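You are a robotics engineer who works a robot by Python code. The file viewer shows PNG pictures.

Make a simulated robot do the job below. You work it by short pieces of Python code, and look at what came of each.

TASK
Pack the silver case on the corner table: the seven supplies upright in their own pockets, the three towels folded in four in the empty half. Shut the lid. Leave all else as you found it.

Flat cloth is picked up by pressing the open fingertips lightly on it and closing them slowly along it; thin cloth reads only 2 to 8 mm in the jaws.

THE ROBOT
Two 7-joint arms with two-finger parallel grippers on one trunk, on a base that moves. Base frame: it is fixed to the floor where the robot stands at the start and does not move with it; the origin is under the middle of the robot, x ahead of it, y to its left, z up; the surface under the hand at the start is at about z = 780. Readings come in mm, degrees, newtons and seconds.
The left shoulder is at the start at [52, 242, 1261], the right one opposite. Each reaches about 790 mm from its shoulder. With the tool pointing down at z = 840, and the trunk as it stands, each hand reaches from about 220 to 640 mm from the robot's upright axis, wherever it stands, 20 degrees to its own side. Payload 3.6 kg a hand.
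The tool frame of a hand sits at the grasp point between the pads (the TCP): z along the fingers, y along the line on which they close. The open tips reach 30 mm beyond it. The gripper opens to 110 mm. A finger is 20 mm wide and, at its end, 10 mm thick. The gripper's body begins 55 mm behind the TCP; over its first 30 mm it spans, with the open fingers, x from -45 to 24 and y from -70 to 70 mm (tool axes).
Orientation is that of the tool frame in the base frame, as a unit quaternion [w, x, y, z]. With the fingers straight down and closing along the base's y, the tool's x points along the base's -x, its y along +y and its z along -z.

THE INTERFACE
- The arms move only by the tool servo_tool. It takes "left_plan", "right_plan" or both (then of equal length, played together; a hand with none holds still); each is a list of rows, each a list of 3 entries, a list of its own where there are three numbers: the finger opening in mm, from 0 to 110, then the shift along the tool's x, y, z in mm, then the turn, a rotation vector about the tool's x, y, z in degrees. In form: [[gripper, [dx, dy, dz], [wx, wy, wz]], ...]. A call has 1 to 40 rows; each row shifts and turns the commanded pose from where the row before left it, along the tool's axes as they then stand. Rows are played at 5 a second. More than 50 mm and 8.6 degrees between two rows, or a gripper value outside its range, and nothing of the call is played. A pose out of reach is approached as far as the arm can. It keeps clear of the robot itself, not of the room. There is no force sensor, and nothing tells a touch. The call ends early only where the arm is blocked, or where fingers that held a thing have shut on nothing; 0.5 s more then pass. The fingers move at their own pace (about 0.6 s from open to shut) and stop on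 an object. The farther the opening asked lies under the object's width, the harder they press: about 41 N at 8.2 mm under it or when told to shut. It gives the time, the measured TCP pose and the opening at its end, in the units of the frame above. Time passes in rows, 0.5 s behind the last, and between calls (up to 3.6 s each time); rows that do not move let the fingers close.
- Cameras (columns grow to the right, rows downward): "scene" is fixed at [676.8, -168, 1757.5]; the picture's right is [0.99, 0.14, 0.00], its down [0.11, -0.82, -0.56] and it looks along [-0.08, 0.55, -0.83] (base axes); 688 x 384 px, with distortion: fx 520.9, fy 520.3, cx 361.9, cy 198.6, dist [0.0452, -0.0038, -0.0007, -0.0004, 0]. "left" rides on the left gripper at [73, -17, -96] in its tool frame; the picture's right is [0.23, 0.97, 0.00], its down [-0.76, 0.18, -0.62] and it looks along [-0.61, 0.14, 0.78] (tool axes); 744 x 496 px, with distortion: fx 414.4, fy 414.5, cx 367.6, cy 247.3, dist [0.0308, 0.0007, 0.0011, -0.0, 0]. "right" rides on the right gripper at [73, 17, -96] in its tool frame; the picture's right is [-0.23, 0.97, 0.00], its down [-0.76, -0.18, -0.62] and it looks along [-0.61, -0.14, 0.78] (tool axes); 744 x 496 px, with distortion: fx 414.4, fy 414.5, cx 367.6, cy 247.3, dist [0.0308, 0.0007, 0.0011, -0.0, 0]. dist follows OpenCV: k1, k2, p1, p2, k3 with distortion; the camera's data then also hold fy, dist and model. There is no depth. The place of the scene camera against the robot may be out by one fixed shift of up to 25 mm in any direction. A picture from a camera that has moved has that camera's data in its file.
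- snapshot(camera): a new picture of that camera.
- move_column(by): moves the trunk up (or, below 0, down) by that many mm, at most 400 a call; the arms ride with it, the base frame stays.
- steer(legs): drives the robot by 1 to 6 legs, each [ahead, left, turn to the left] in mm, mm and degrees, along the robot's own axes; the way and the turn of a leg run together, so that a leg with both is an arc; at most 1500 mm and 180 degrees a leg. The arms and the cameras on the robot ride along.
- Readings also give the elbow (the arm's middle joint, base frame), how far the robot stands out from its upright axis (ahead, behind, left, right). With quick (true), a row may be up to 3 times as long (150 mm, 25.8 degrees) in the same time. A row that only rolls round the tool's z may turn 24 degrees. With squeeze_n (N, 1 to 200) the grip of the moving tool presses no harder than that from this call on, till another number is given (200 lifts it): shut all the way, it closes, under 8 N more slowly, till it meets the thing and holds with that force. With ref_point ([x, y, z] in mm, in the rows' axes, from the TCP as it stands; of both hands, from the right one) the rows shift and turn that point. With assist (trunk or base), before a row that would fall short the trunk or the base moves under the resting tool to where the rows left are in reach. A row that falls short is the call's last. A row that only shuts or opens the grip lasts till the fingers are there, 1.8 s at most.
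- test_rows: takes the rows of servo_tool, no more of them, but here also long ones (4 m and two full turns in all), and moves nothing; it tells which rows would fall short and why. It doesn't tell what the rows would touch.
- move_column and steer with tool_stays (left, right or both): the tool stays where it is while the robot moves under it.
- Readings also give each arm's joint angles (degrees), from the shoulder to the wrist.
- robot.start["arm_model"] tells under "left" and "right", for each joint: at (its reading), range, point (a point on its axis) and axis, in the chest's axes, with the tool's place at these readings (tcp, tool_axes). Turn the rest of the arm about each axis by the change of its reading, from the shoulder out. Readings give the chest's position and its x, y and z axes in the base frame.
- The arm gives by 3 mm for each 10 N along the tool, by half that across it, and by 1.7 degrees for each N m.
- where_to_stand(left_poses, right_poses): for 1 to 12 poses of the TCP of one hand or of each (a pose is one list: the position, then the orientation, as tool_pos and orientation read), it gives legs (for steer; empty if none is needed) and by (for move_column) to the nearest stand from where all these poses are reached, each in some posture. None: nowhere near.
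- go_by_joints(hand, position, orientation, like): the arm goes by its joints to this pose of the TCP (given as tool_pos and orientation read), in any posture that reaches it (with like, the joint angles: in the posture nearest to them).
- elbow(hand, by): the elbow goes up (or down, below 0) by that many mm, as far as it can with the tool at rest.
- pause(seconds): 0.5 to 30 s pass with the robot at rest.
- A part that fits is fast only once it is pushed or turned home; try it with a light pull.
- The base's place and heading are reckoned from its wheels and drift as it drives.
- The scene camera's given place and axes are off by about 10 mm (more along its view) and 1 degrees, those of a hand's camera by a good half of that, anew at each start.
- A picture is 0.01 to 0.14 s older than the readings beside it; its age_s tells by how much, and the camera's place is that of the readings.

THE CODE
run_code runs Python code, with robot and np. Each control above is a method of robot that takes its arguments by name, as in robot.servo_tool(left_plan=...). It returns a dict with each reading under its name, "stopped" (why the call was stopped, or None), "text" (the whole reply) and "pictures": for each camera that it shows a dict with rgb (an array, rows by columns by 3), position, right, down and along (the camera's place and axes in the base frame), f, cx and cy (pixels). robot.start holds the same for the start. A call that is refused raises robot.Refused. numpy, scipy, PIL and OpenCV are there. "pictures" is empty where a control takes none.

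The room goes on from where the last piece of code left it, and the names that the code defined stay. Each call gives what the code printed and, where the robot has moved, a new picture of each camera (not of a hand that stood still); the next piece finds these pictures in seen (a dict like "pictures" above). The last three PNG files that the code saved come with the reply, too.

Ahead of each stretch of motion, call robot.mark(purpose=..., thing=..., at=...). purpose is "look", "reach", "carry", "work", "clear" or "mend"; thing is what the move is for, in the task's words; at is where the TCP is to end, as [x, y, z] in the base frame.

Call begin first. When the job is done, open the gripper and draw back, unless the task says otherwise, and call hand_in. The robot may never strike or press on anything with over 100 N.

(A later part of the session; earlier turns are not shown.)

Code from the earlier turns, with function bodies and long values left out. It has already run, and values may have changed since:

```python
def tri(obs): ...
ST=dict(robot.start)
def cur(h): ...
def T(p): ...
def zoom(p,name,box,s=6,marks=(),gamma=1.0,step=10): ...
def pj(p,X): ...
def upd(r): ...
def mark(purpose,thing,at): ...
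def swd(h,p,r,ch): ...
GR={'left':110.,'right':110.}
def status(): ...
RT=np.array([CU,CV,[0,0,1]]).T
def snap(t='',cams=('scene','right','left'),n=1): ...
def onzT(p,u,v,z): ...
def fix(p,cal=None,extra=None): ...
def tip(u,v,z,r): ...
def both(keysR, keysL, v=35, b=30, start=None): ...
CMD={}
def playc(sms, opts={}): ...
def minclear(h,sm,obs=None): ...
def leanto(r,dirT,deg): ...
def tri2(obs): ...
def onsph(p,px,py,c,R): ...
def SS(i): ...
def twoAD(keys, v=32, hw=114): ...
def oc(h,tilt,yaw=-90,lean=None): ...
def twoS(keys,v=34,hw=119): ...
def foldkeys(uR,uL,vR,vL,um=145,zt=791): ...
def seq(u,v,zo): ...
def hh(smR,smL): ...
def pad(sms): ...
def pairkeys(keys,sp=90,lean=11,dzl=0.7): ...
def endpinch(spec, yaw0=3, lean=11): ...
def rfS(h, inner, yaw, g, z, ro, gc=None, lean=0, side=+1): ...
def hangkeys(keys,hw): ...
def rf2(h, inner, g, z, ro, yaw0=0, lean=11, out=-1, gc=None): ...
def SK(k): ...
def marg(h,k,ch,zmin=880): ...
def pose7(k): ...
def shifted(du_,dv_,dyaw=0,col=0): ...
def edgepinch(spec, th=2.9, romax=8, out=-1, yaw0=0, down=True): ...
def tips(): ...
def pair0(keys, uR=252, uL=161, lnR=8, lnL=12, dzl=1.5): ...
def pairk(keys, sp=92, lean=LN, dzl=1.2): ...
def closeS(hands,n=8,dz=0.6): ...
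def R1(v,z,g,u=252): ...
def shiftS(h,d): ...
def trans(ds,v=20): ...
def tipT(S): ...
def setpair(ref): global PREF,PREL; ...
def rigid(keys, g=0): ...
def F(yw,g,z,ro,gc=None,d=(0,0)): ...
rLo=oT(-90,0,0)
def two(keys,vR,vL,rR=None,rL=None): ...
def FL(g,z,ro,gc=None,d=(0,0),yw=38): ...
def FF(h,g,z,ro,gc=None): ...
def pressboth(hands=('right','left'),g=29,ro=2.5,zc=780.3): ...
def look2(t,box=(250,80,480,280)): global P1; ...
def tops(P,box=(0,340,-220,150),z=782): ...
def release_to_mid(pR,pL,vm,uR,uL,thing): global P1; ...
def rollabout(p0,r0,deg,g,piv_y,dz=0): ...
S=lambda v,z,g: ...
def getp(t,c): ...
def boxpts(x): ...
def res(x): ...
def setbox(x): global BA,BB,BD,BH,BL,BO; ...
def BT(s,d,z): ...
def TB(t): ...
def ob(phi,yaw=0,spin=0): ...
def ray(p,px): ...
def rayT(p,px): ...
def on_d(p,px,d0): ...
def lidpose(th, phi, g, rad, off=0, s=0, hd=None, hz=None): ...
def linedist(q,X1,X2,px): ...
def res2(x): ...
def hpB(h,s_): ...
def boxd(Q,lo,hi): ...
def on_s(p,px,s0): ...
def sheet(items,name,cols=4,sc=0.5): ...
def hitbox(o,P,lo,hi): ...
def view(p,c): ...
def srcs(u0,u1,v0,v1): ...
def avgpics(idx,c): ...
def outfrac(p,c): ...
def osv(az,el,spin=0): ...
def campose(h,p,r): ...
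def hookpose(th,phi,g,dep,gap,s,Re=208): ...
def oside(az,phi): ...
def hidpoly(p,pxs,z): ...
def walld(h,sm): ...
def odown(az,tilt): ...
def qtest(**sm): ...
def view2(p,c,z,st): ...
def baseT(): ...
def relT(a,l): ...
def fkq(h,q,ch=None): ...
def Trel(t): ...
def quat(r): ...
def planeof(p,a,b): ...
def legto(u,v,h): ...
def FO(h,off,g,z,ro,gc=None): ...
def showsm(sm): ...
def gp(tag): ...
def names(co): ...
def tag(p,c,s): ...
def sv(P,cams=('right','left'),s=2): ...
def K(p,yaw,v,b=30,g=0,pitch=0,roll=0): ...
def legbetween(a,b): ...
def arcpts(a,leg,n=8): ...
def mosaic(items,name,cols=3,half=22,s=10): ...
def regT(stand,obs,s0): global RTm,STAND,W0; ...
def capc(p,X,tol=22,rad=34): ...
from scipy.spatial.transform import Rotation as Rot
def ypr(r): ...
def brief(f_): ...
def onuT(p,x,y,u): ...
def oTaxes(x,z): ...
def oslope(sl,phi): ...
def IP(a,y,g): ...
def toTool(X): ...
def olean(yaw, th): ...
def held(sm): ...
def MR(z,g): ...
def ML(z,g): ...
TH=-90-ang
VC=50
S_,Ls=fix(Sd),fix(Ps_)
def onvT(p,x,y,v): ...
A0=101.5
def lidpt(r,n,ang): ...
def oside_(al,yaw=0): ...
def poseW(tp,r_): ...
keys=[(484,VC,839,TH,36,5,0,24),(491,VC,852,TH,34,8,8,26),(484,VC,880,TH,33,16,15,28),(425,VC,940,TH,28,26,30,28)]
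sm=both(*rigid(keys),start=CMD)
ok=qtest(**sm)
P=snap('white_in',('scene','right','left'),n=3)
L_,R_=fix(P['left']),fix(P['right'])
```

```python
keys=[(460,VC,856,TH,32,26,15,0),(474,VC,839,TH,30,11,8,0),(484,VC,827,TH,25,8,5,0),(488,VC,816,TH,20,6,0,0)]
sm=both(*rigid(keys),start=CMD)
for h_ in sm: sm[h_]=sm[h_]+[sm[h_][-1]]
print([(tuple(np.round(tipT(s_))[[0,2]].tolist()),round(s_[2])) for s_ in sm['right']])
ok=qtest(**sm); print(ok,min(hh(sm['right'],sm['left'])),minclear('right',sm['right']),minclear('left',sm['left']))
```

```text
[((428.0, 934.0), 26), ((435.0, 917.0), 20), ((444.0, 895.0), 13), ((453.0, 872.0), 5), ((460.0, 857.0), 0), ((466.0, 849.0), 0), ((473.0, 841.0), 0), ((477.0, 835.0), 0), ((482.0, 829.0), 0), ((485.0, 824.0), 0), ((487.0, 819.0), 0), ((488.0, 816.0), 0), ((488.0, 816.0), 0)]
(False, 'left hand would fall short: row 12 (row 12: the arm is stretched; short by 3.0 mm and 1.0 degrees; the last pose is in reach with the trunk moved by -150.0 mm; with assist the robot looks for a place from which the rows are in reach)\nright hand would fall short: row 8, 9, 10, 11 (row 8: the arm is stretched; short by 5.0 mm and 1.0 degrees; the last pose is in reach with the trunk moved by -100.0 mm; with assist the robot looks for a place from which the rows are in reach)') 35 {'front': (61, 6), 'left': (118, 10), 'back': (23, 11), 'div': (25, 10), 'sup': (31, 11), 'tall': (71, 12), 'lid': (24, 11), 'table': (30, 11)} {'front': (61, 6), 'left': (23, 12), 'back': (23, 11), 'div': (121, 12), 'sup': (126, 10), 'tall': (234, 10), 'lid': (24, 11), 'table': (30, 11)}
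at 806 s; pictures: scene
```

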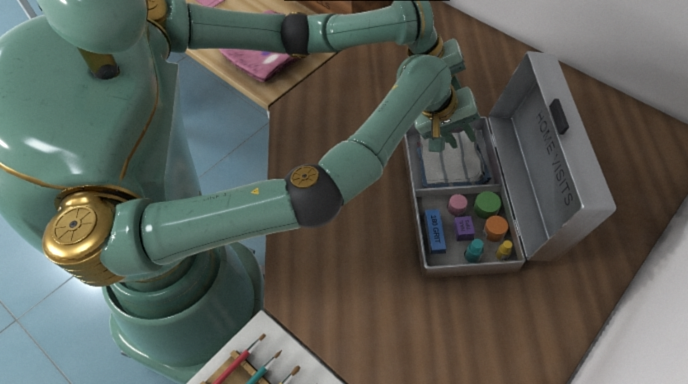

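```python
status()
c_=np.array(ST['chest position']); ax=np.array(ST['chest axes']).reshape(3,3).T
for dz in (0,-60,-90,-120):
    ch2=(c_+RT@np.array([-dz*0.33,0,dz]),ax)
    lid=[(al,round(swd('right',tip(584,-35,1035,oside_(al)),oside_(al),ch2))) for al in (60,65,70,75,80)]
    kR_,kL_=rigid([(488,VC,816,TH,24)])
    print(dz,lid,'pat',round(swd('right',tip(*kR_[0][0],kR_[0][1]),kR_[0][1],ch2)),round(swd('left',tip(*kL_[0][0],kL_[0][1]),kL_[0][1],ch2)))
```

```text
right [411.8  -7.9 965.1] yaw/pitch/roll [-92.2  -4.5  28. ] open 27.3 q [ 111.    0.  -95.   54. -126.   83.  123.] elb [ 132. -243. 1129.]
left [411.5 108.1 965.1] yaw/pitch/roll [ 92.4  -4.6 -28.1] open 26.9 q [  82.   12.  -40.   72.   77. -117.  -19.] elb [ 103.  260. 1000.]
chest [-202.6  -38.1 1097. ] t 805.7
0 [(60, 622), (65, 613), (70, 606), (75, 600), (80, 597)] pat 634 600
-60 [(60, 612), (65, 602), (70, 592), (75, 585), (80, 580)] pat 612 576
-90 [(60, 610), (65, 598), (70, 588), (75, 580), (80, 574)] pat 603 566
-120 [(60, 609), (65, 597), (70, 586), (75, 577), (80, 569)] pat 595 557
at 806 s; pictures: none, as the robot has not moved
```

```python
mark('reach','third towel',(411,50,876))
r_=robot.move_column(by=-90); upd(r_); print(r_['stopped'])
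for h_ in ('right','left'): CMD[h_]=(*cur(h_),GR[h_])
status(); tips()
chs=(np.array(ST['chest position']),np.array(ST['chest axes']).reshape(3,3).T)
print([(al,round(swd('right',tip(584,-35,1035,oside_(al)),oside_(al),chs))) for al in (60,65,70,75,80)])
keys=[(461,VC,853,TH,34,16,8,0),(474,VC,839,TH,33,11,8,0),(485,VC,828,TH,31,8,5,0),(490,VC,818,TH,30,6,0,0)]
sm=both(*rigid(keys),start=CMD)
for h_ in sm: sm[h_]=sm[h_]+[sm[h_][-1]]
print([(tuple(np.round(tipT(s_))[[0,2]].tolist()),round(s_[2])) for s_ in sm['right']])
ok=qtest(**sm); print(ok,min(hh(sm['right'],sm['left'])),minclear('right',sm['right']),minclear('left',sm['left']))
```

```text
None
right [410.7  -7.9 877.4] yaw/pitch/roll [-92.1  -4.5  28.1] open 27.3 q [ 116.    6.  -91.   69. -135.   90.  130.] elb [ 174. -273. 1033.]
left [410.8 107.8 877.1] yaw/pitch/roll [ 92.3  -4.5 -28.3] open 26.9 q [  90.   20.  -48.   85.   87. -119.   -8.] elb [133. 301. 912.]
chest [-163.4  -37.1 1007.5] t 807.4
{'right': ([424.7, -5.3, 851.0], 27.3), 'left': ([424.9, 105.1, 850.8], 26.9)}
[(60, 602), (65, 590), (70, 580), (75, 572), (80, 566)]
[((432.0, 851.0), 22), ((448.0, 852.0), 10), ((462.0, 851.0), 0), ((469.0, 844.0), 0), ((475.0, 838.0), 0), ((481.0, 832.0), 0), ((485.0, 827.0), 0), ((488.0, 822.0), 0), ((490.0, 818.0), 0), ((490.0, 818.0), 0)]
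(True, 'every row is in reach') 35 {'front': (56, 4), 'left': (113, 9), 'back': (22, 9), 'div': (24, 9), 'sup': (28, 8), 'tall': (63, 8), 'lid': (29, 9), 'table': (31, 9)} {'front': (56, 3), 'left': (22, 9), 'back': (22, 9), 'div': (115, 9), 'sup': (121, 8), 'tall': (233, 8), 'lid': (29, 9), 'table': (31, 9)}
at 807 s; pictures: scene, right, left
```

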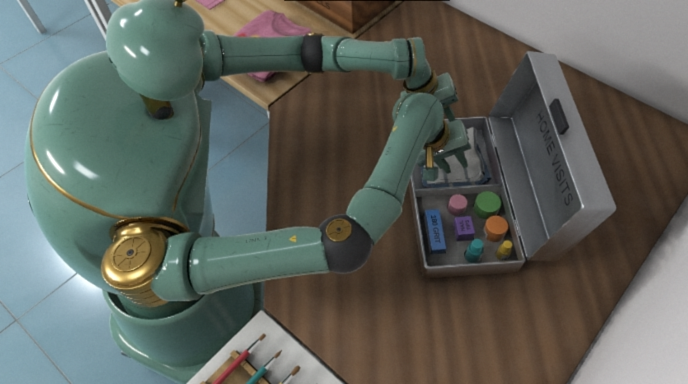

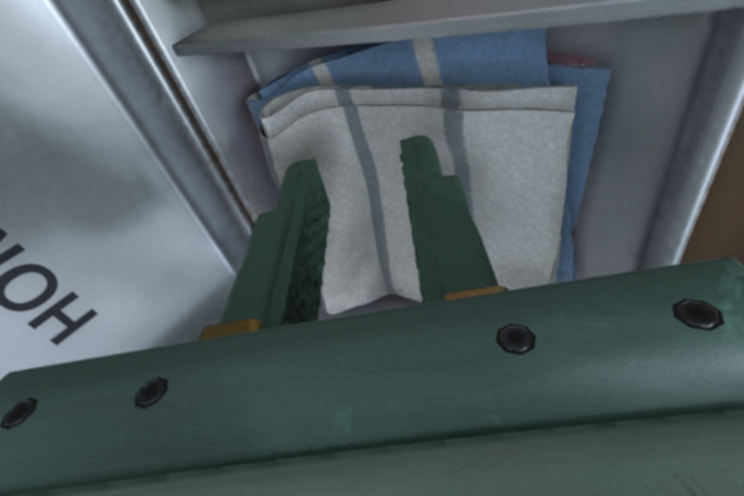

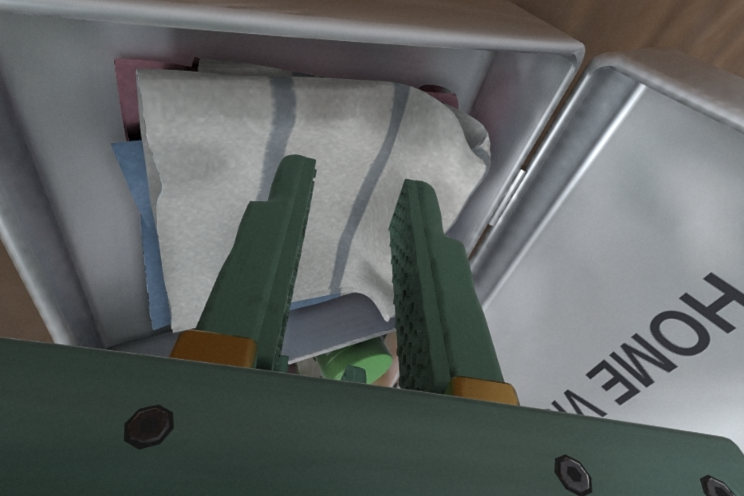

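```python
keys=[(461,52,853,TH,34,16,8,0),(474,52,839,TH,33,11,8,0),(485,52,828,TH,31,8,5,0),(490,52,818,TH,30,6,0,0)]
sm=both(*rigid(keys),start=CMD)
for h_ in sm: sm[h_]=sm[h_]+[sm[h_][-1]]
mark('work','third towel',(475,52,844)); playc(sm); tips()
P=snap('pat',('right','left'),n=1)
```

```text
right 10 rows; err [ 1.  -0.  -2.3] 0.35 open 0.0
left 10 rows; err [-0.2 -0.3 -2.5] 0.21 open 0.0
{'right': ([491.0, -3.1, 815.7], 0.0), 'left': ([489.8, 106.7, 815.5], 0.0)}
at 810 s; pictures: scene, right, left
```

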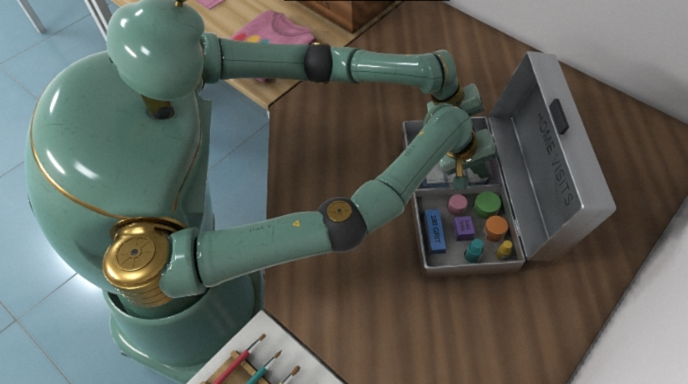

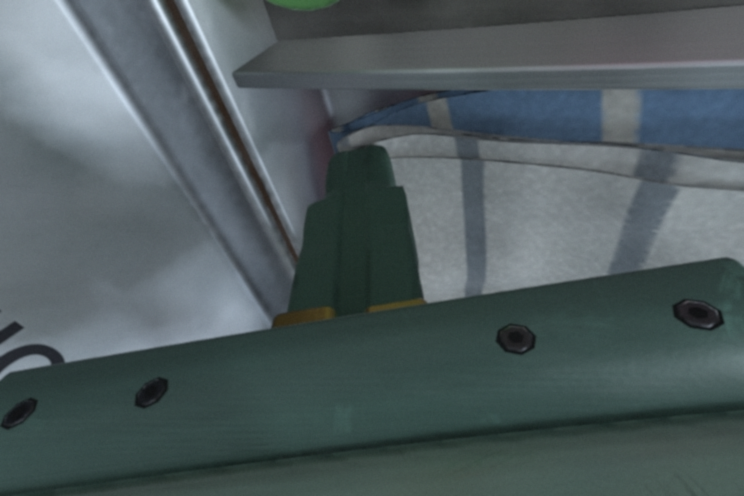

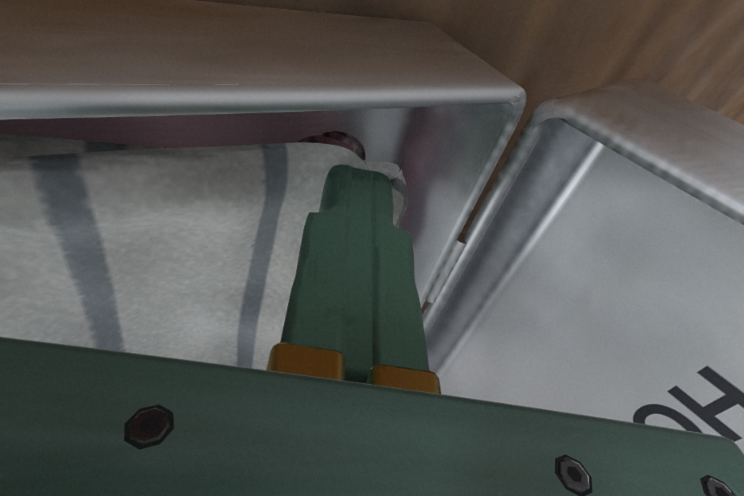

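```python
sm=both(*rigid([(493,52,809,TH,30,4,0,0)]),start=CMD)
for h_ in sm: sm[h_]=sm[h_]+[sm[h_][-1]]
ok=qtest(**sm); print(ok)
if ok[0]:
    playc(sm); tips()
    sm=both(*rigid([(490,52,835,TH,30,12,10,0),(440,52,905,TH,29,24,30,0)]),start=CMD)
    ok=qtest(**sm); print(ok)
    if ok[0]:
        mark('clear','third towel',(426,52,931)); playc(sm)
        P=snap('patted',('scene','right','left'),n=2); sv(P,s=1.6)
```

```text
(True, 'every row is in reach')
right 4 rows; err [ 0.6  0.2 -1.5] 0.35 open 0.0
left 4 rows; err [-0.2  0.2 -2.4] 0.27 open 0.0
{'right': ([493.6, -2.9, 807.5], 0.0), 'left': ([492.8, 107.3, 806.6], 0.0)}
(True, 'every row is in reach')
right 8 rows; err [ 0.9 -0.6 -1.9] 0.38 open 0.0
left 8 rows; err [ 0.8  0.1 -2.2] 0.32 open 0.0
at 813 s; pictures: scene, right, left, v_right.png, v_left.png
```

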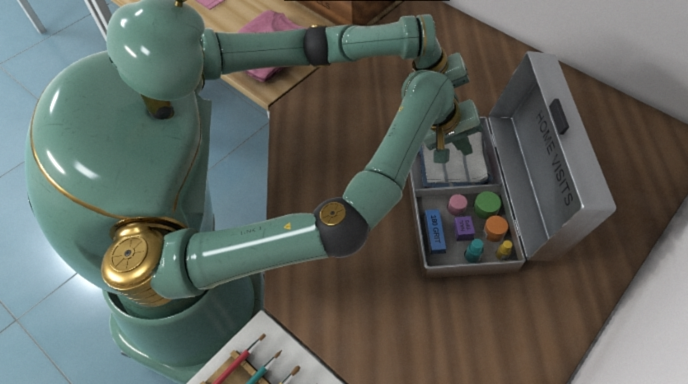

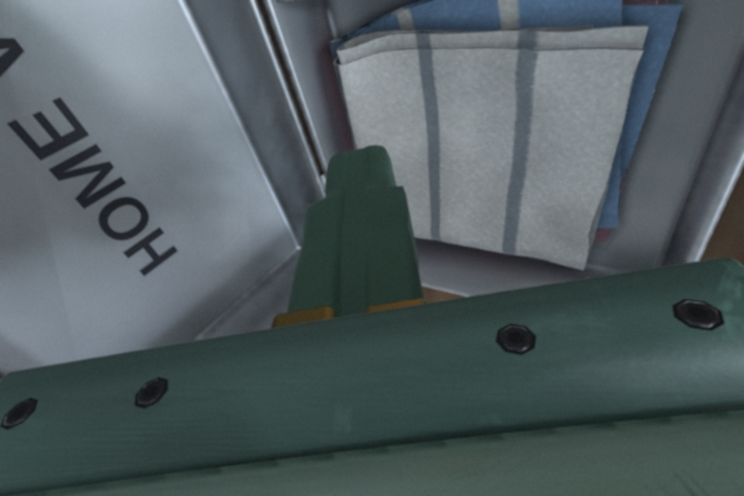

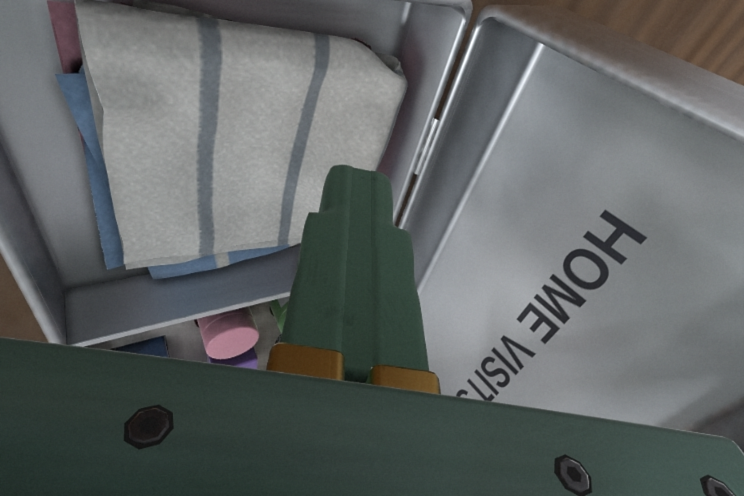

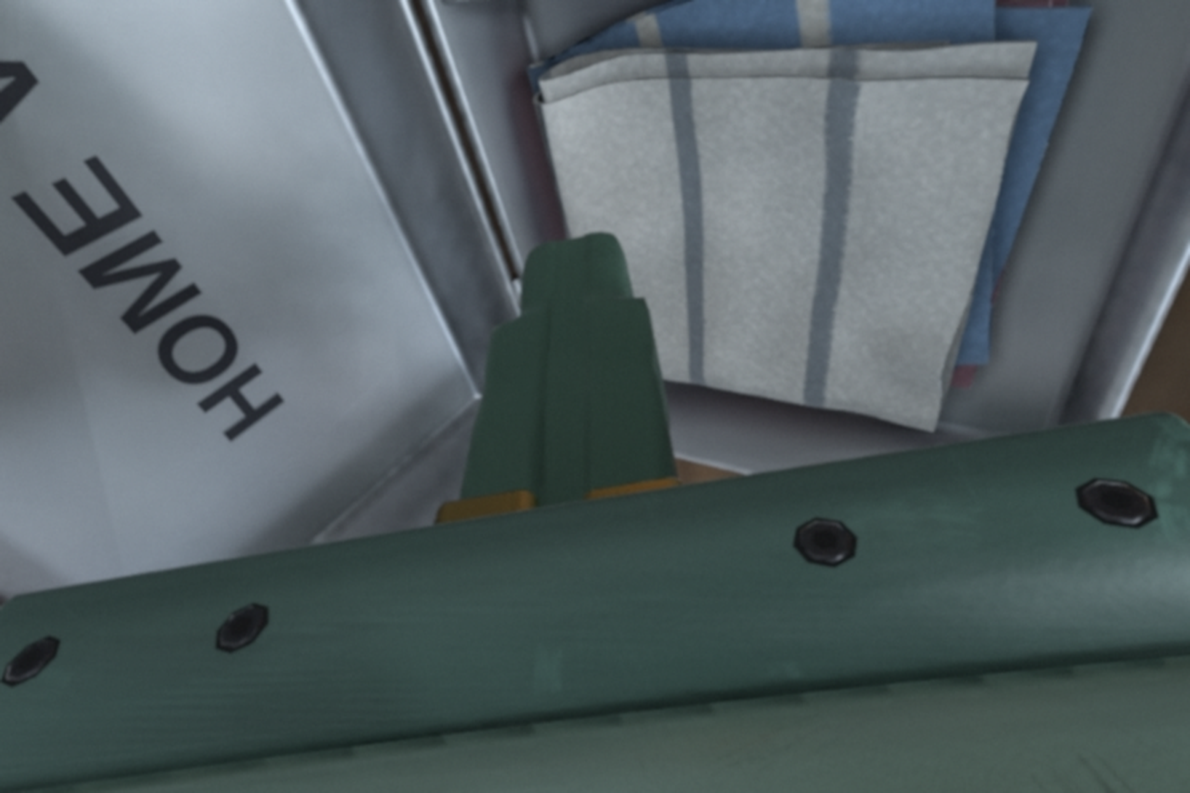

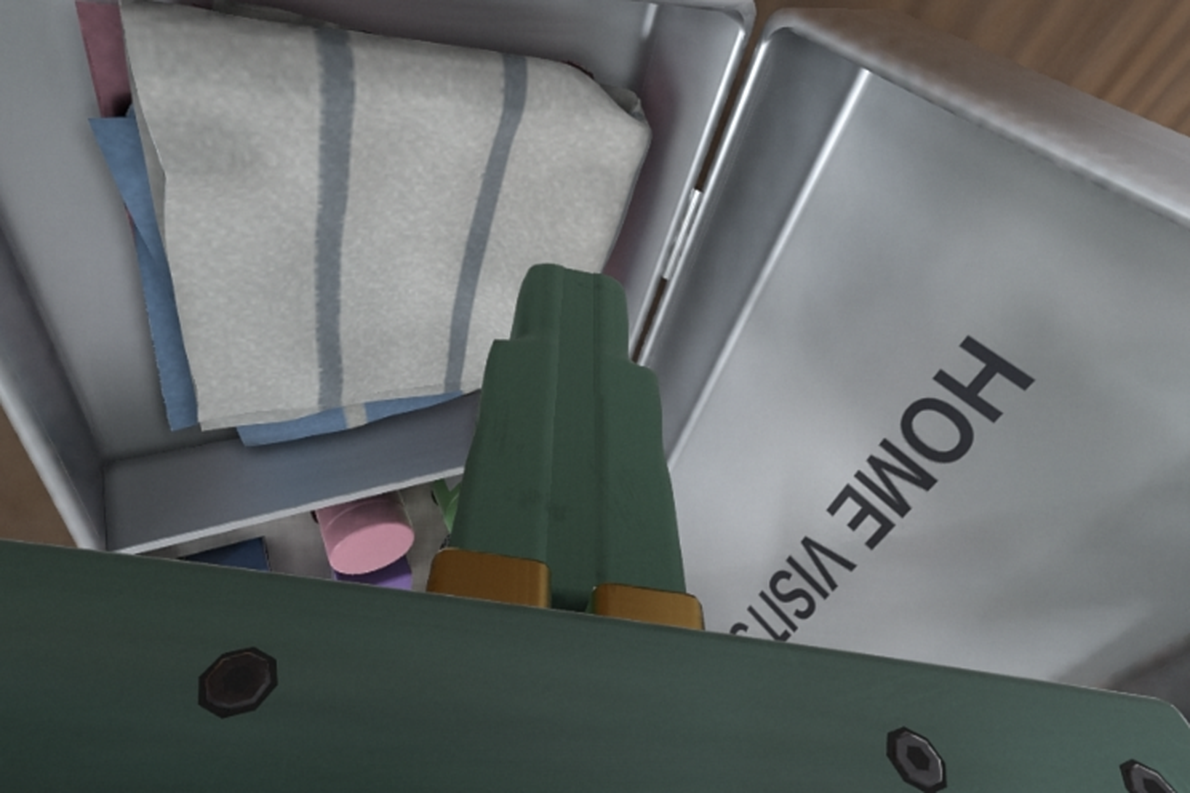

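```python
AL=73; VT=-35.
def tabpose(ang,al=AL,back=0.,r=215.5,n=7.5,v=None,over=6.):
    r_=oside_(al); a_=RT.T@r_.apply([0,0,1]); P_=lidpt(r,n,ang)
    return np.array([P_[0],VT if v is None else v,P_[1]])+a_*(over-back), r_
tp,rT=tabpose(A0,back=38); print(tp)
rmid=Rot.from_rotvec((rT*CMD['right'][1].inv()).as_rotvec()*0.6)*CMD['right'][1]
rLrest=leanto(rLo,(1,0,0),-24)
kR=[((440,-25,1010),rmid,60,34,40),(tuple(tp),rT,92,26,30)]
kL=[((335,205,935),rLrest,20,34,40),((285,240,915),rLrest,30,26,30)]
sm=both(kR,kL,start=CMD)
ok=qtest(**sm); print(ok,len(sm['right']),min(hh(sm['right'],sm['left'])),minclear('right',sm['right']),minclear('left',sm['left']))
def arc(angs,g=0,**kw): 
    out=[]
    for a_ in angs:
        t_,r_=tabpose(a_,**kw); out.append((tip(*t_,r_),r_,g))
    return out
full=dict(right=sm['right']+arc([A0],92)+arc(np.linspace(A0,0,14)))
full['left']=sm['left']+[sm['left'][-1]]*(len(full['right'])-len(sm['left']))
print(len(full['right']),qtest(**full),min(hh(full['right'],full['left'])))
```

```text
[ 546.7  -35.  1048. ]
(True, 'every row is in reach') 17 36 {'front': (116, 0), 'left': (154, 0), 'back': (106, 0), 'div': (83, 0), 'sup': (80, 0), 'tall': (147, 0), 'lid': (39, 16), 'table': (120, 0)} {'front': (93, 5), 'left': (74, 0), 'back': (107, 0), 'div': (161, 0), 'sup': (165, 0), 'tall': (265, 0), 'lid': (98, 0), 'table': (118, 0)}
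32 (True, 'every row is in reach') 36
at 813 s; pictures: scene
```

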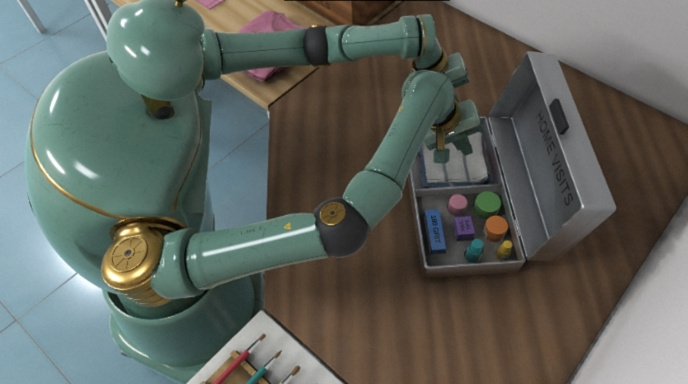

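```python
kL=[((345,195,930),rLrest,20,34,40),((300,228,915),rLrest,30,26,30)]
sm=both(kR,kL,start=CMD)
ok=qtest(**sm); print(ok)
if ok[0]:
    mark('reach','lid of the silver case',(557,-35,1045)); playc(sm); status(); tips()
    P=snap('tab_pre',('scene','right','left'),n=3); sv(P,('right',),s=2)
    zoom(P['scene'],'z1.png',(400,70,620,290),s=5,gamma=0.8)
```

```text
(True, 'every row is in reach')
right 17 rows; err [ 1.6  0.4 -2.1] 0.32 open 91.3
left 17 rows; err [ 1.1 -0.6 -1.4] 0.38 open 30.0
right [ 519.7  -34.6 1054.7] yaw/pitch/roll [179.7  73.   -0. ] open 91.3 q [ 135.    3. -112.   62. -149.   64.   67.] elb [ 151. -257. 1121.]
left [288.9 227.4 941. ] yaw/pitch/roll [ 90.1   0.3 -23.9] open 30.0 q [  98.   48.  -51.  113.  123. -136.   13.] elb [ 64. 428. 969.]
chest [-163.2  -36.8 1008.3] t 816.7
{'right': ([548.4, -34.4, 1045.9], 91.3), 'left': ([301.0, 227.6, 913.6], 30.0)}
at 817 s; pictures: scene, right, left, v_right.png, z1.png
```

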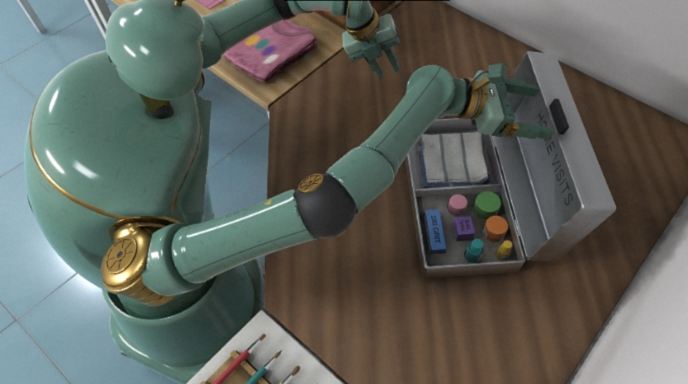

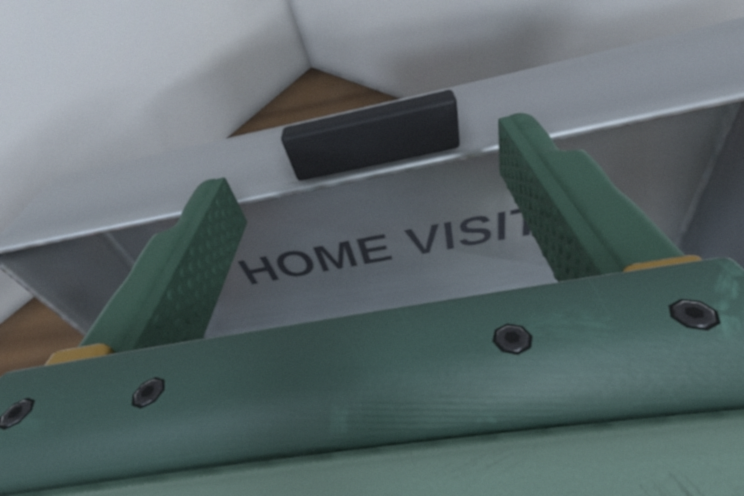

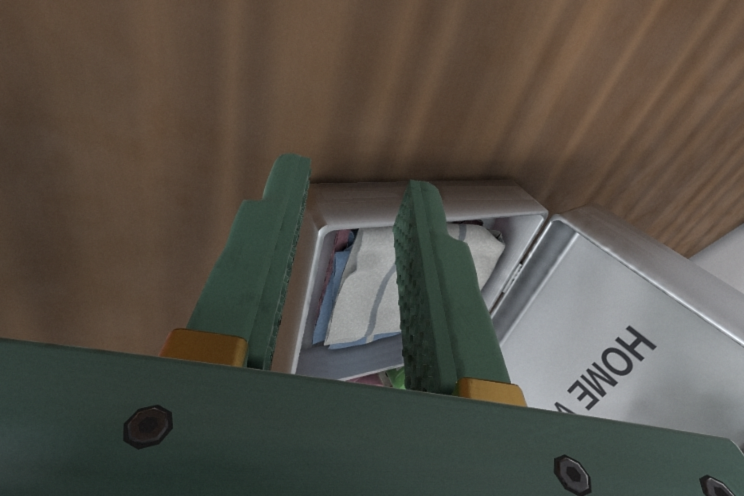

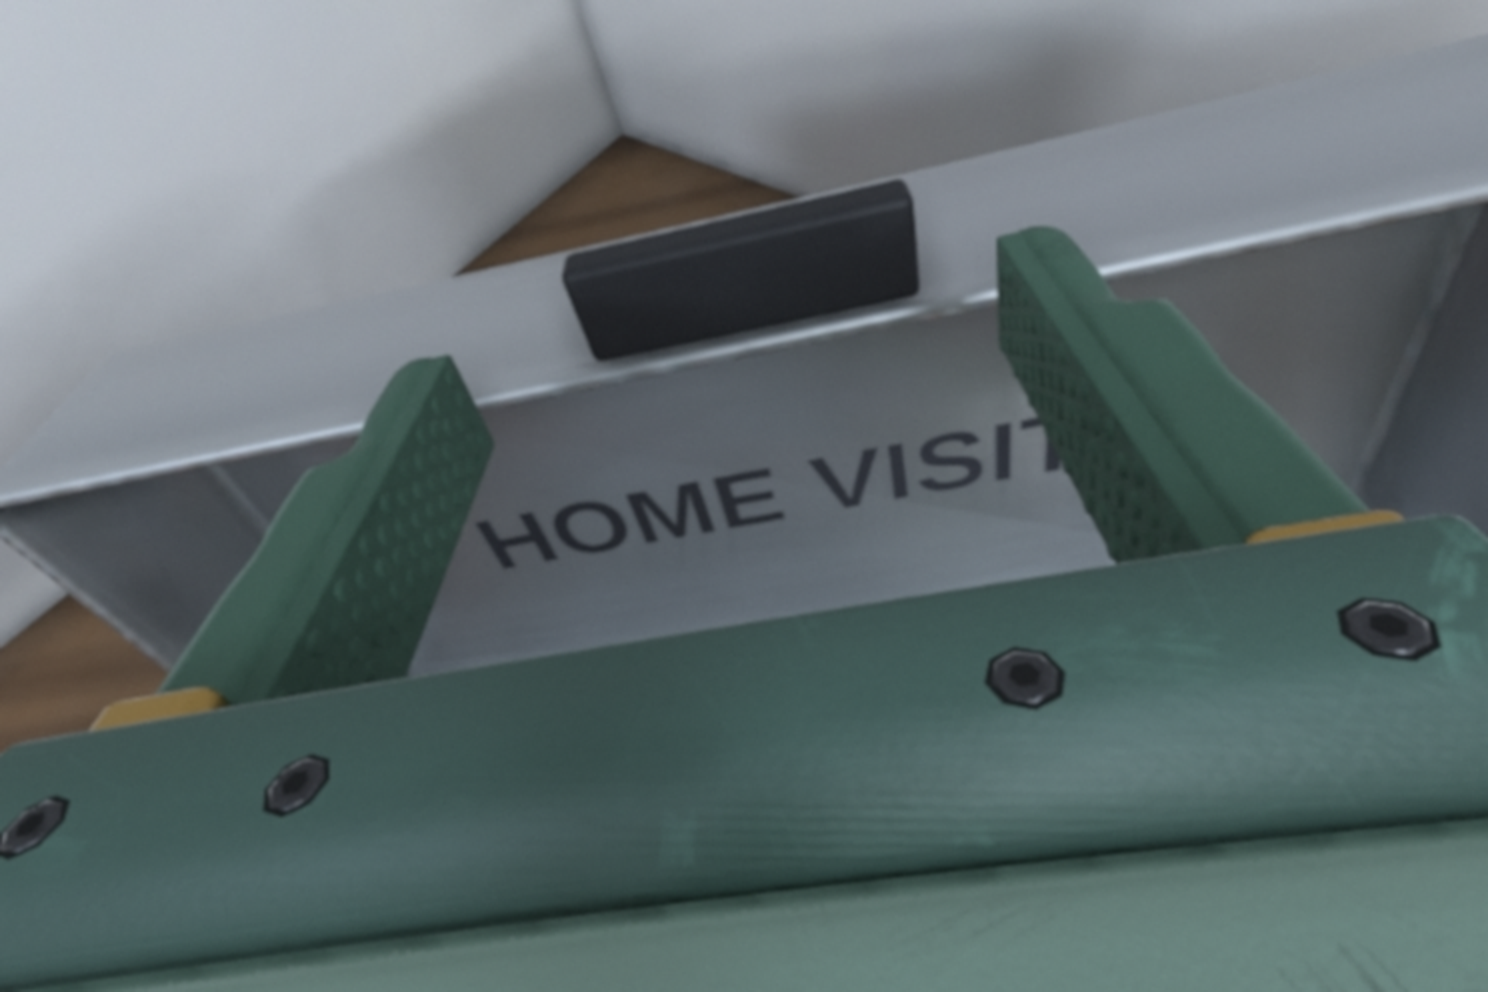

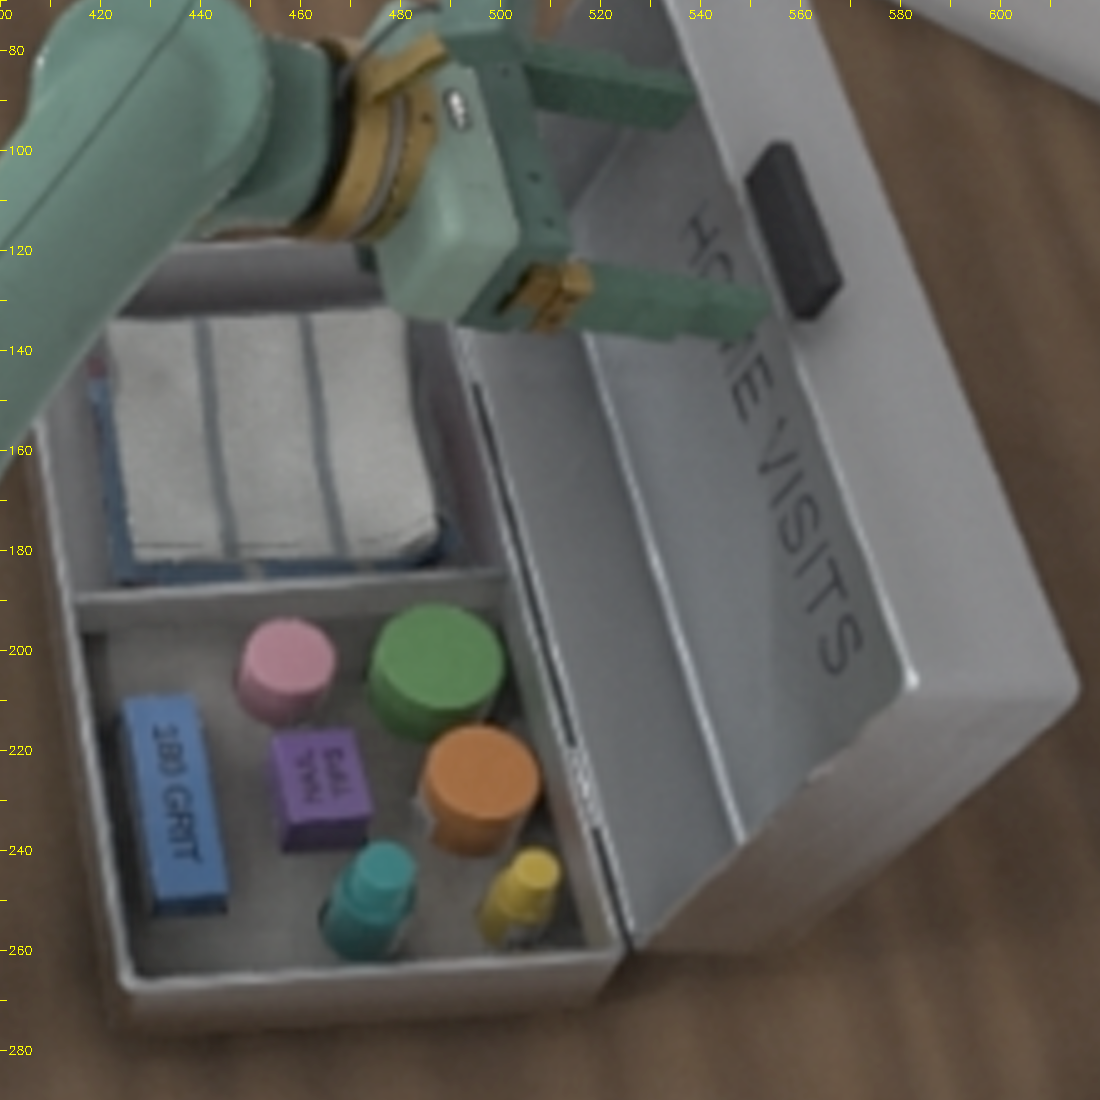

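```python
zoom(P['right'],'z1.png',(270,80,470,200),s=6,gamma=0.6)
R_=fix(P['right']); pc,rc=cur('right')
for nm_,(a_,b_,c_) in dict(TL=((282,138),(554,98.2),(730.5,222.5)),TR=((455.5,98.5),(564.5,126.5),(677,275.5))).items():
    for o_ in ([(R_,*a_),(S_,*b_)],[(R_,*a_),(Ls,*c_)]):
        q_=tri(o_); print(nm_,np.round(T(q_[0]),1),np.round(q_[1],1))
for u_ in (572,575,578):
    a_,b_=onuT(P['right'],282,138,u_),onuT(P['right'],455.5,98.5,u_)
    c_,d_=onuT(P['right'],299,179.5,u_-4),onuT(P['right'],459.5,146,u_-4)
    print(u_,np.round(a_,1),np.round(b_,1),round(a_[1]-b_[1],1),np.round(c_,1),np.round(d_,1),round(c_[1]-d_[1],1))
g_=ST['right_opening']/2
for s_ in (-1,1):
    print([np.round(np.ravel(pj(R_,pc+rc.apply([x_,s_*g_,30])))[:2],1) for x_ in (10,-10)])
```

```text
TL [ 572.1   -5.1 1049.5] [0.3 0.3]
TL [ 576.8   -2.6 1046. ] [1.1 1.1]
TR [ 573.8  -71.3 1048.2] [0.2 0.2]
TR [ 578.4  -70.9 1045.3] [1. 1.]
572 [ 572.    -5.2 1049.2] [ 572.   -70.9 1049.9] 65.7 [ 568.    -5.3 1030.2] [ 568.   -71.1 1030.7] 65.8
575 [ 575.    -4.1 1046.8] [ 575.   -71.4 1047.5] 67.2 [ 571.    -4.1 1027.3] [ 571.   -71.6 1027.8] 67.4
578 [ 578.    -3.  1044.5] [ 578.   -71.8 1045.2] 68.8 [ 574.    -3.  1024.4] [ 574.   -72.1 1024.9] 69.0
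[array([226.6, 174.9]), array([249.6, 221.3])]
[array([496.2, 117.3]), array([497.7, 172.6])]
at 817 s; pictures: z1.png
```

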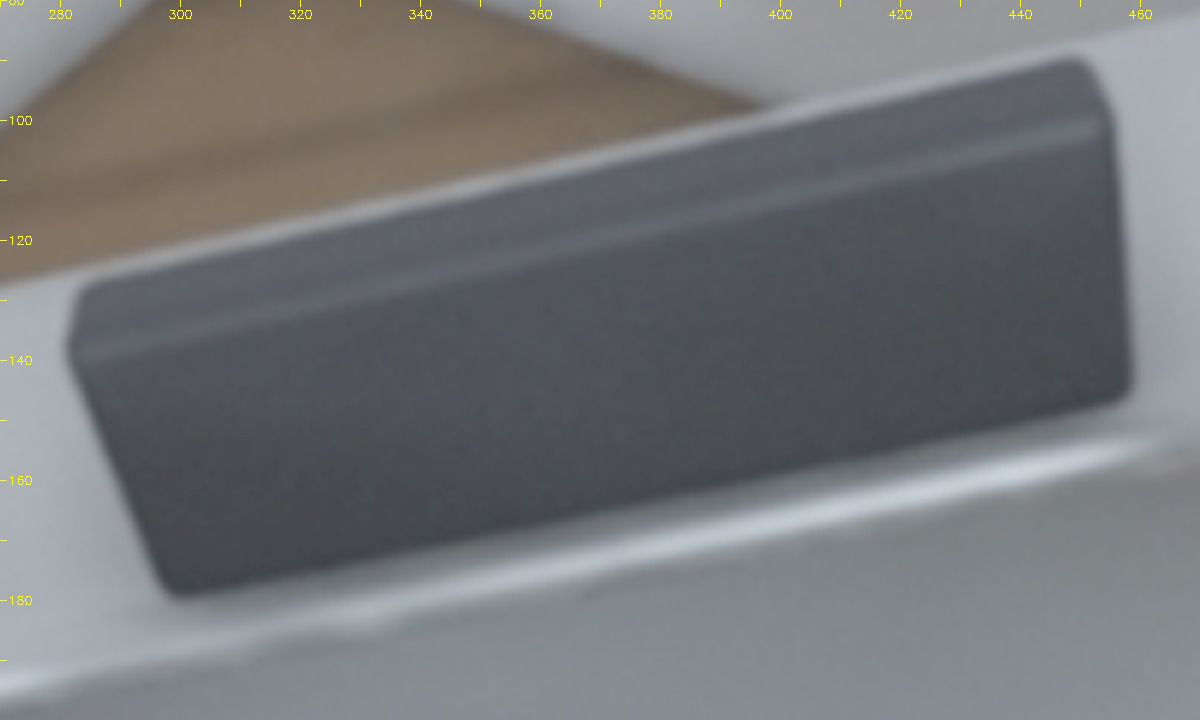

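```python
A0=102.4; VT=-37.5
def corr(ang): 
    k=min(1,ang/A0); return np.array([-0.8-0.8*k,0,0.8+1.3*k])
def TP(ang,g,**kw):
    t_,r_=tabpose(ang,**kw); return (tip(*(t_+corr(ang)),r_),r_,g)
sm=[TP(A0,88,back=26),TP(A0,84,back=13),TP(A0,82,back=4),TP(A0,82,back=0)]
ok=qtest(right=sm); print(ok)
if ok[0]:
    playc(dict(right=sm)); tips()
    P=snap('tab_in',('scene','right'),n=3)
    zoom(P['right'],'z1.png',(200,80,540,260),s=4,gamma=0.6); zoom(P['scene'],'z2.png',(520,75,590,150),s=10,gamma=0.7)
    R_=fix(P['right']); pc,rc=cur('right')
```

```text
(True, 'every row is in reach')
right 4 rows; err [ 1.5  0.5 -1.1] 0.4 open 81.1
{'right': ([586.2, -36.8, 1037.0], 81.1), 'left': ([301.1, 227.6, 913.6], 30.0)}
at 819 s; pictures: scene, right, z1.png, z2.png
```

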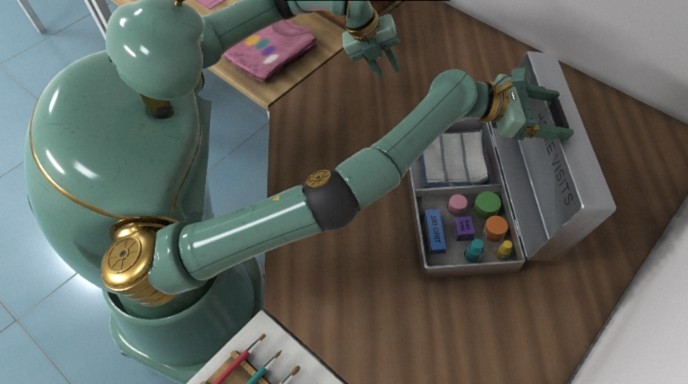

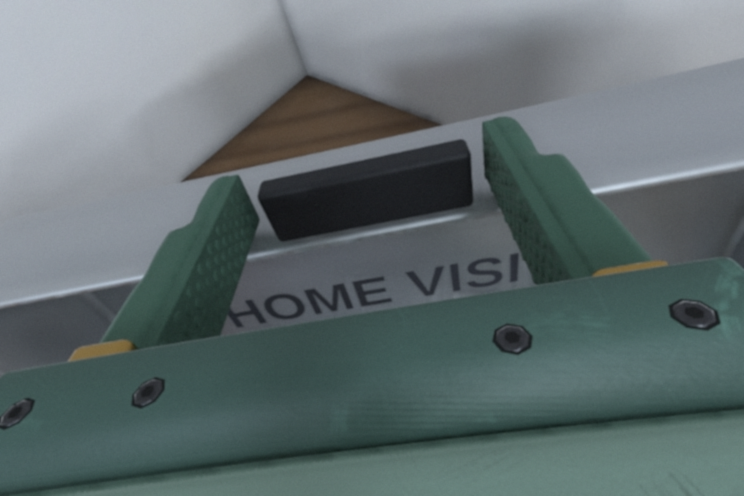

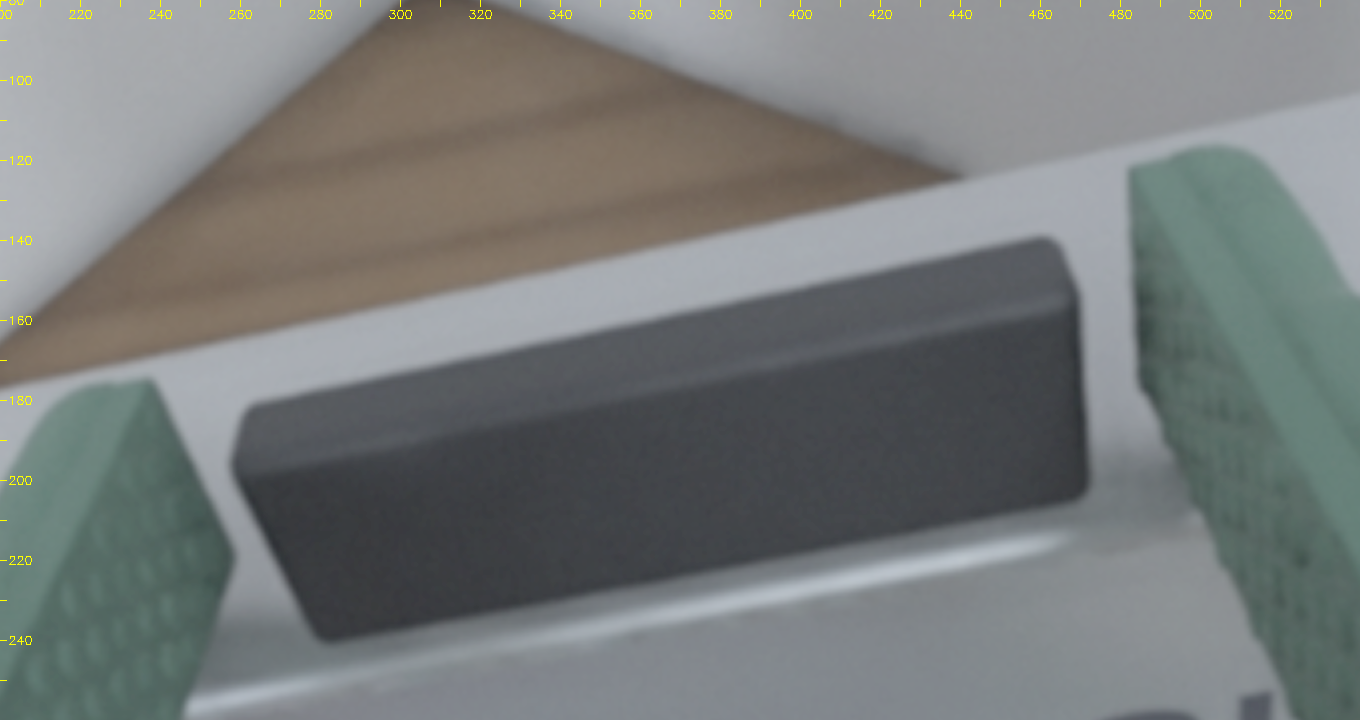

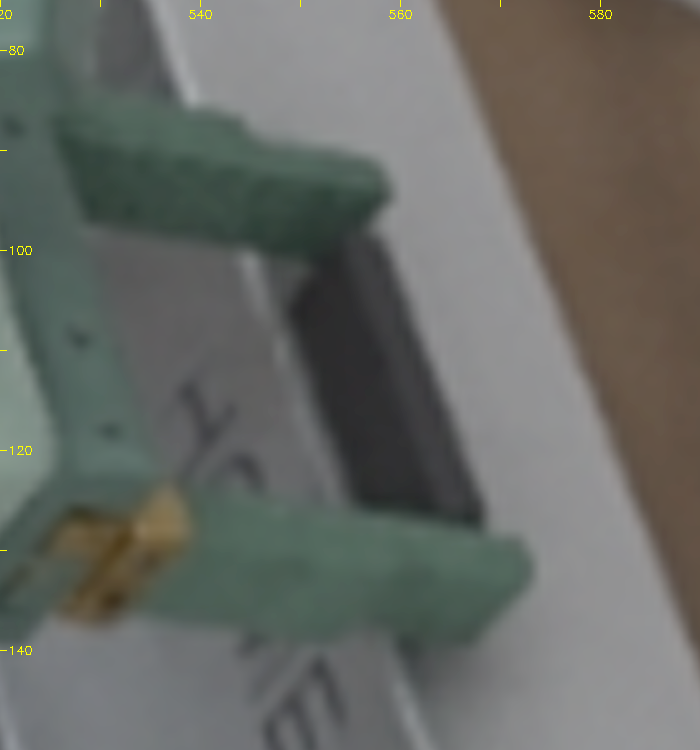

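```python
R1_=fix(gp('tab_pre')[1]['right'])
for nm_,(a_,b_) in dict(TL=((281.3,138),(257.7,196.5)),TR=((455.5,98.5),(469.5,153.5)),BL=((297,180),(280,241)),BR=((459,146.5),(472.5,204)),TLb=((283.5,127),(261,181.5)),TRb=((451.5,88.5),(463.5,138))).items():
    q_=tri([(R1_,*a_),(R_,*b_)]); print(nm_,np.round(T(q_[0]),1),np.round(q_[1],1),'tool',np.round(rc.inv().apply(q_[0]-pc),1))
g_=ST['right_opening']/2
for s_ in (-1,1):
    print([np.round(np.ravel(pj(R_,pc+rc.apply([x_,s_*g_,30])))[:2],1) for x_ in (10,-10)])
```

```text
TL [ 577.5   -3.  1044.9] [0. 0.] tool [  5.  -33.9  19.6]
TR [ 575.3  -71.5 1047.3] [0.1 0.1] tool [ 6.5 34.6 16.4]
BL [ 573.4   -2.6 1024.8] [0.3 0.3] tool [-15.4 -34.3  21.6]
BR [ 573.7  -72.  1025. ] [0.2 0.2] tool [-15.2  35.1  21.4]
TLb [ 584.5   -3.4 1044.5] [0. 0.] tool [  6.7 -33.4  26.3]
TRb [ 585.4  -71.7 1044.3] [0.1 0.1] tool [ 6.7 34.9 26.9]
[array([239.7, 172. ]), array([261.8, 218.8])]
[array([478.9, 120.5]), array([482. , 175.3])]
at 819 s; pictures: none, as the robot has not moved
```

```python
VT=-38.0
sm=[TP(A0,0),TP(A0,0),TP(A0,0),TP(A0,0),TP(A0,0)]
playc(dict(right=sm),opts=dict(squeeze_n=16)); tips()
if 62<ST['right_opening']<72:
    angs=[101,98,93.5,88,82.5,77.5,74.5]
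    sm=[TP(a_,0) for a_ in angs]
    mark('work','lid of the silver case',(291,-38,843)); playc(dict(right=sm)); tips()
    P=snap('lid75',('scene','right'),n=2)
    zoom(P['right'],'z1.png',(200,80,540,280),s=3.5,gamma=0.6)
```

```text
right 5 rows; err [ 0.9  0.3 -2.1] 0.32 open 69.8
{'right': ([585.7, -37.6, 1036.1], 69.8), 'left': ([301.1, 227.5, 913.6], 30.0)}
right 7 rows; err [ 1.7 -0.8 -2.2] 0.51 open 69.8
{'right': ([482.8, -38.6, 1036.6], 69.8), 'left': ([301.2, 227.4, 913.4], 30.0)}
at 823 s; pictures: scene, right, z1.png
```

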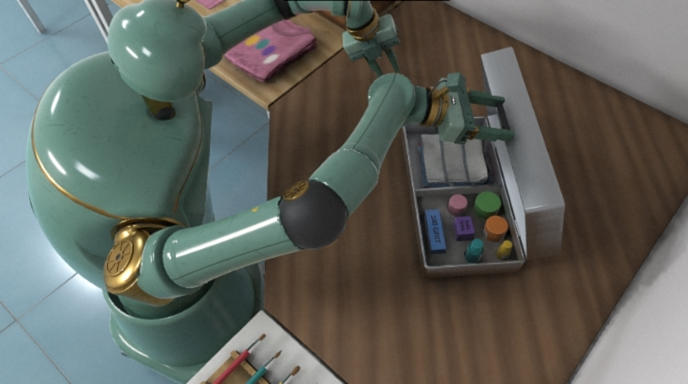

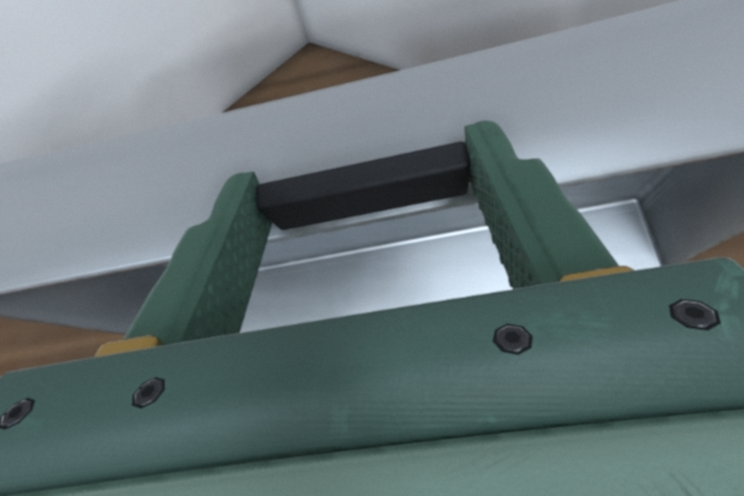

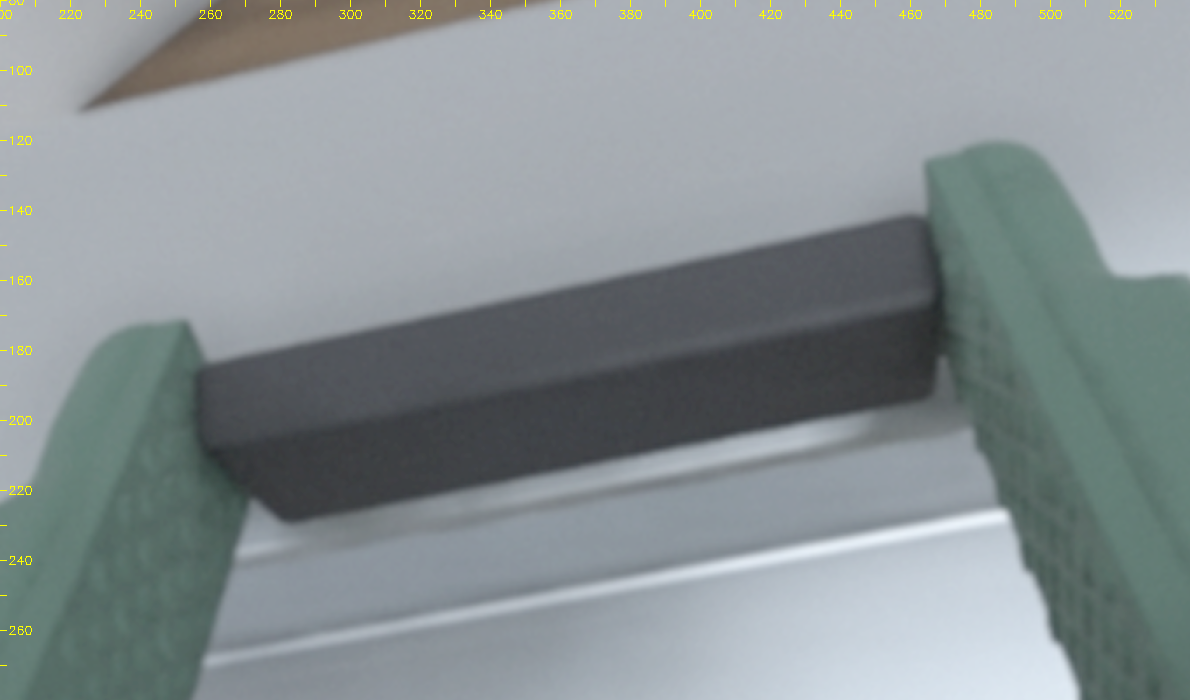

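```python
angs=[72,67,61,54.5,48,41.5,35,28.5,22,16,11,7.5,5.5]
sm=[TP(a_,0) for a_ in angs]
ok=qtest(right=sm); print(ok)
if ok[0]:
    playc(dict(right=sm)); tips(); status()
    P=snap('lid5',('scene','right','left'),n=2)
    zoom(P['right'],'z1.png',(200,60,540,300),s=3.5,gamma=0.6); zoom(P['scene'],'z2.png',(370,90,560,290),s=5,gamma=0.8)
```

```text
(True, 'every row is in reach')
right 13 rows; err [ 1.8 -2.2 -0.9] 0.33 open 69.8
{'right': ([319.9, -40.0, 855.3], 69.8), 'left': ([301.5, 227.2, 913.6], 30.0)}
right [291.2 -40.2 864.1] yaw/pitch/roll [179.7  72.9  -0. ] open 69.8 q [ 152.  -15. -141.  120. -164.   91.  129.] elb [  97. -171. 1179.]
left [289.4 227.1 941.1] yaw/pitch/roll [ 90.1   0.3 -23.8] open 30.0 q [  98.   48.  -51.  113.  123. -136.   13.] elb [ 65. 429. 969.]
chest [-162.4  -37.1 1007.4] t 825.6
at 826 s; pictures: scene, right, z1.png, z2.png
```

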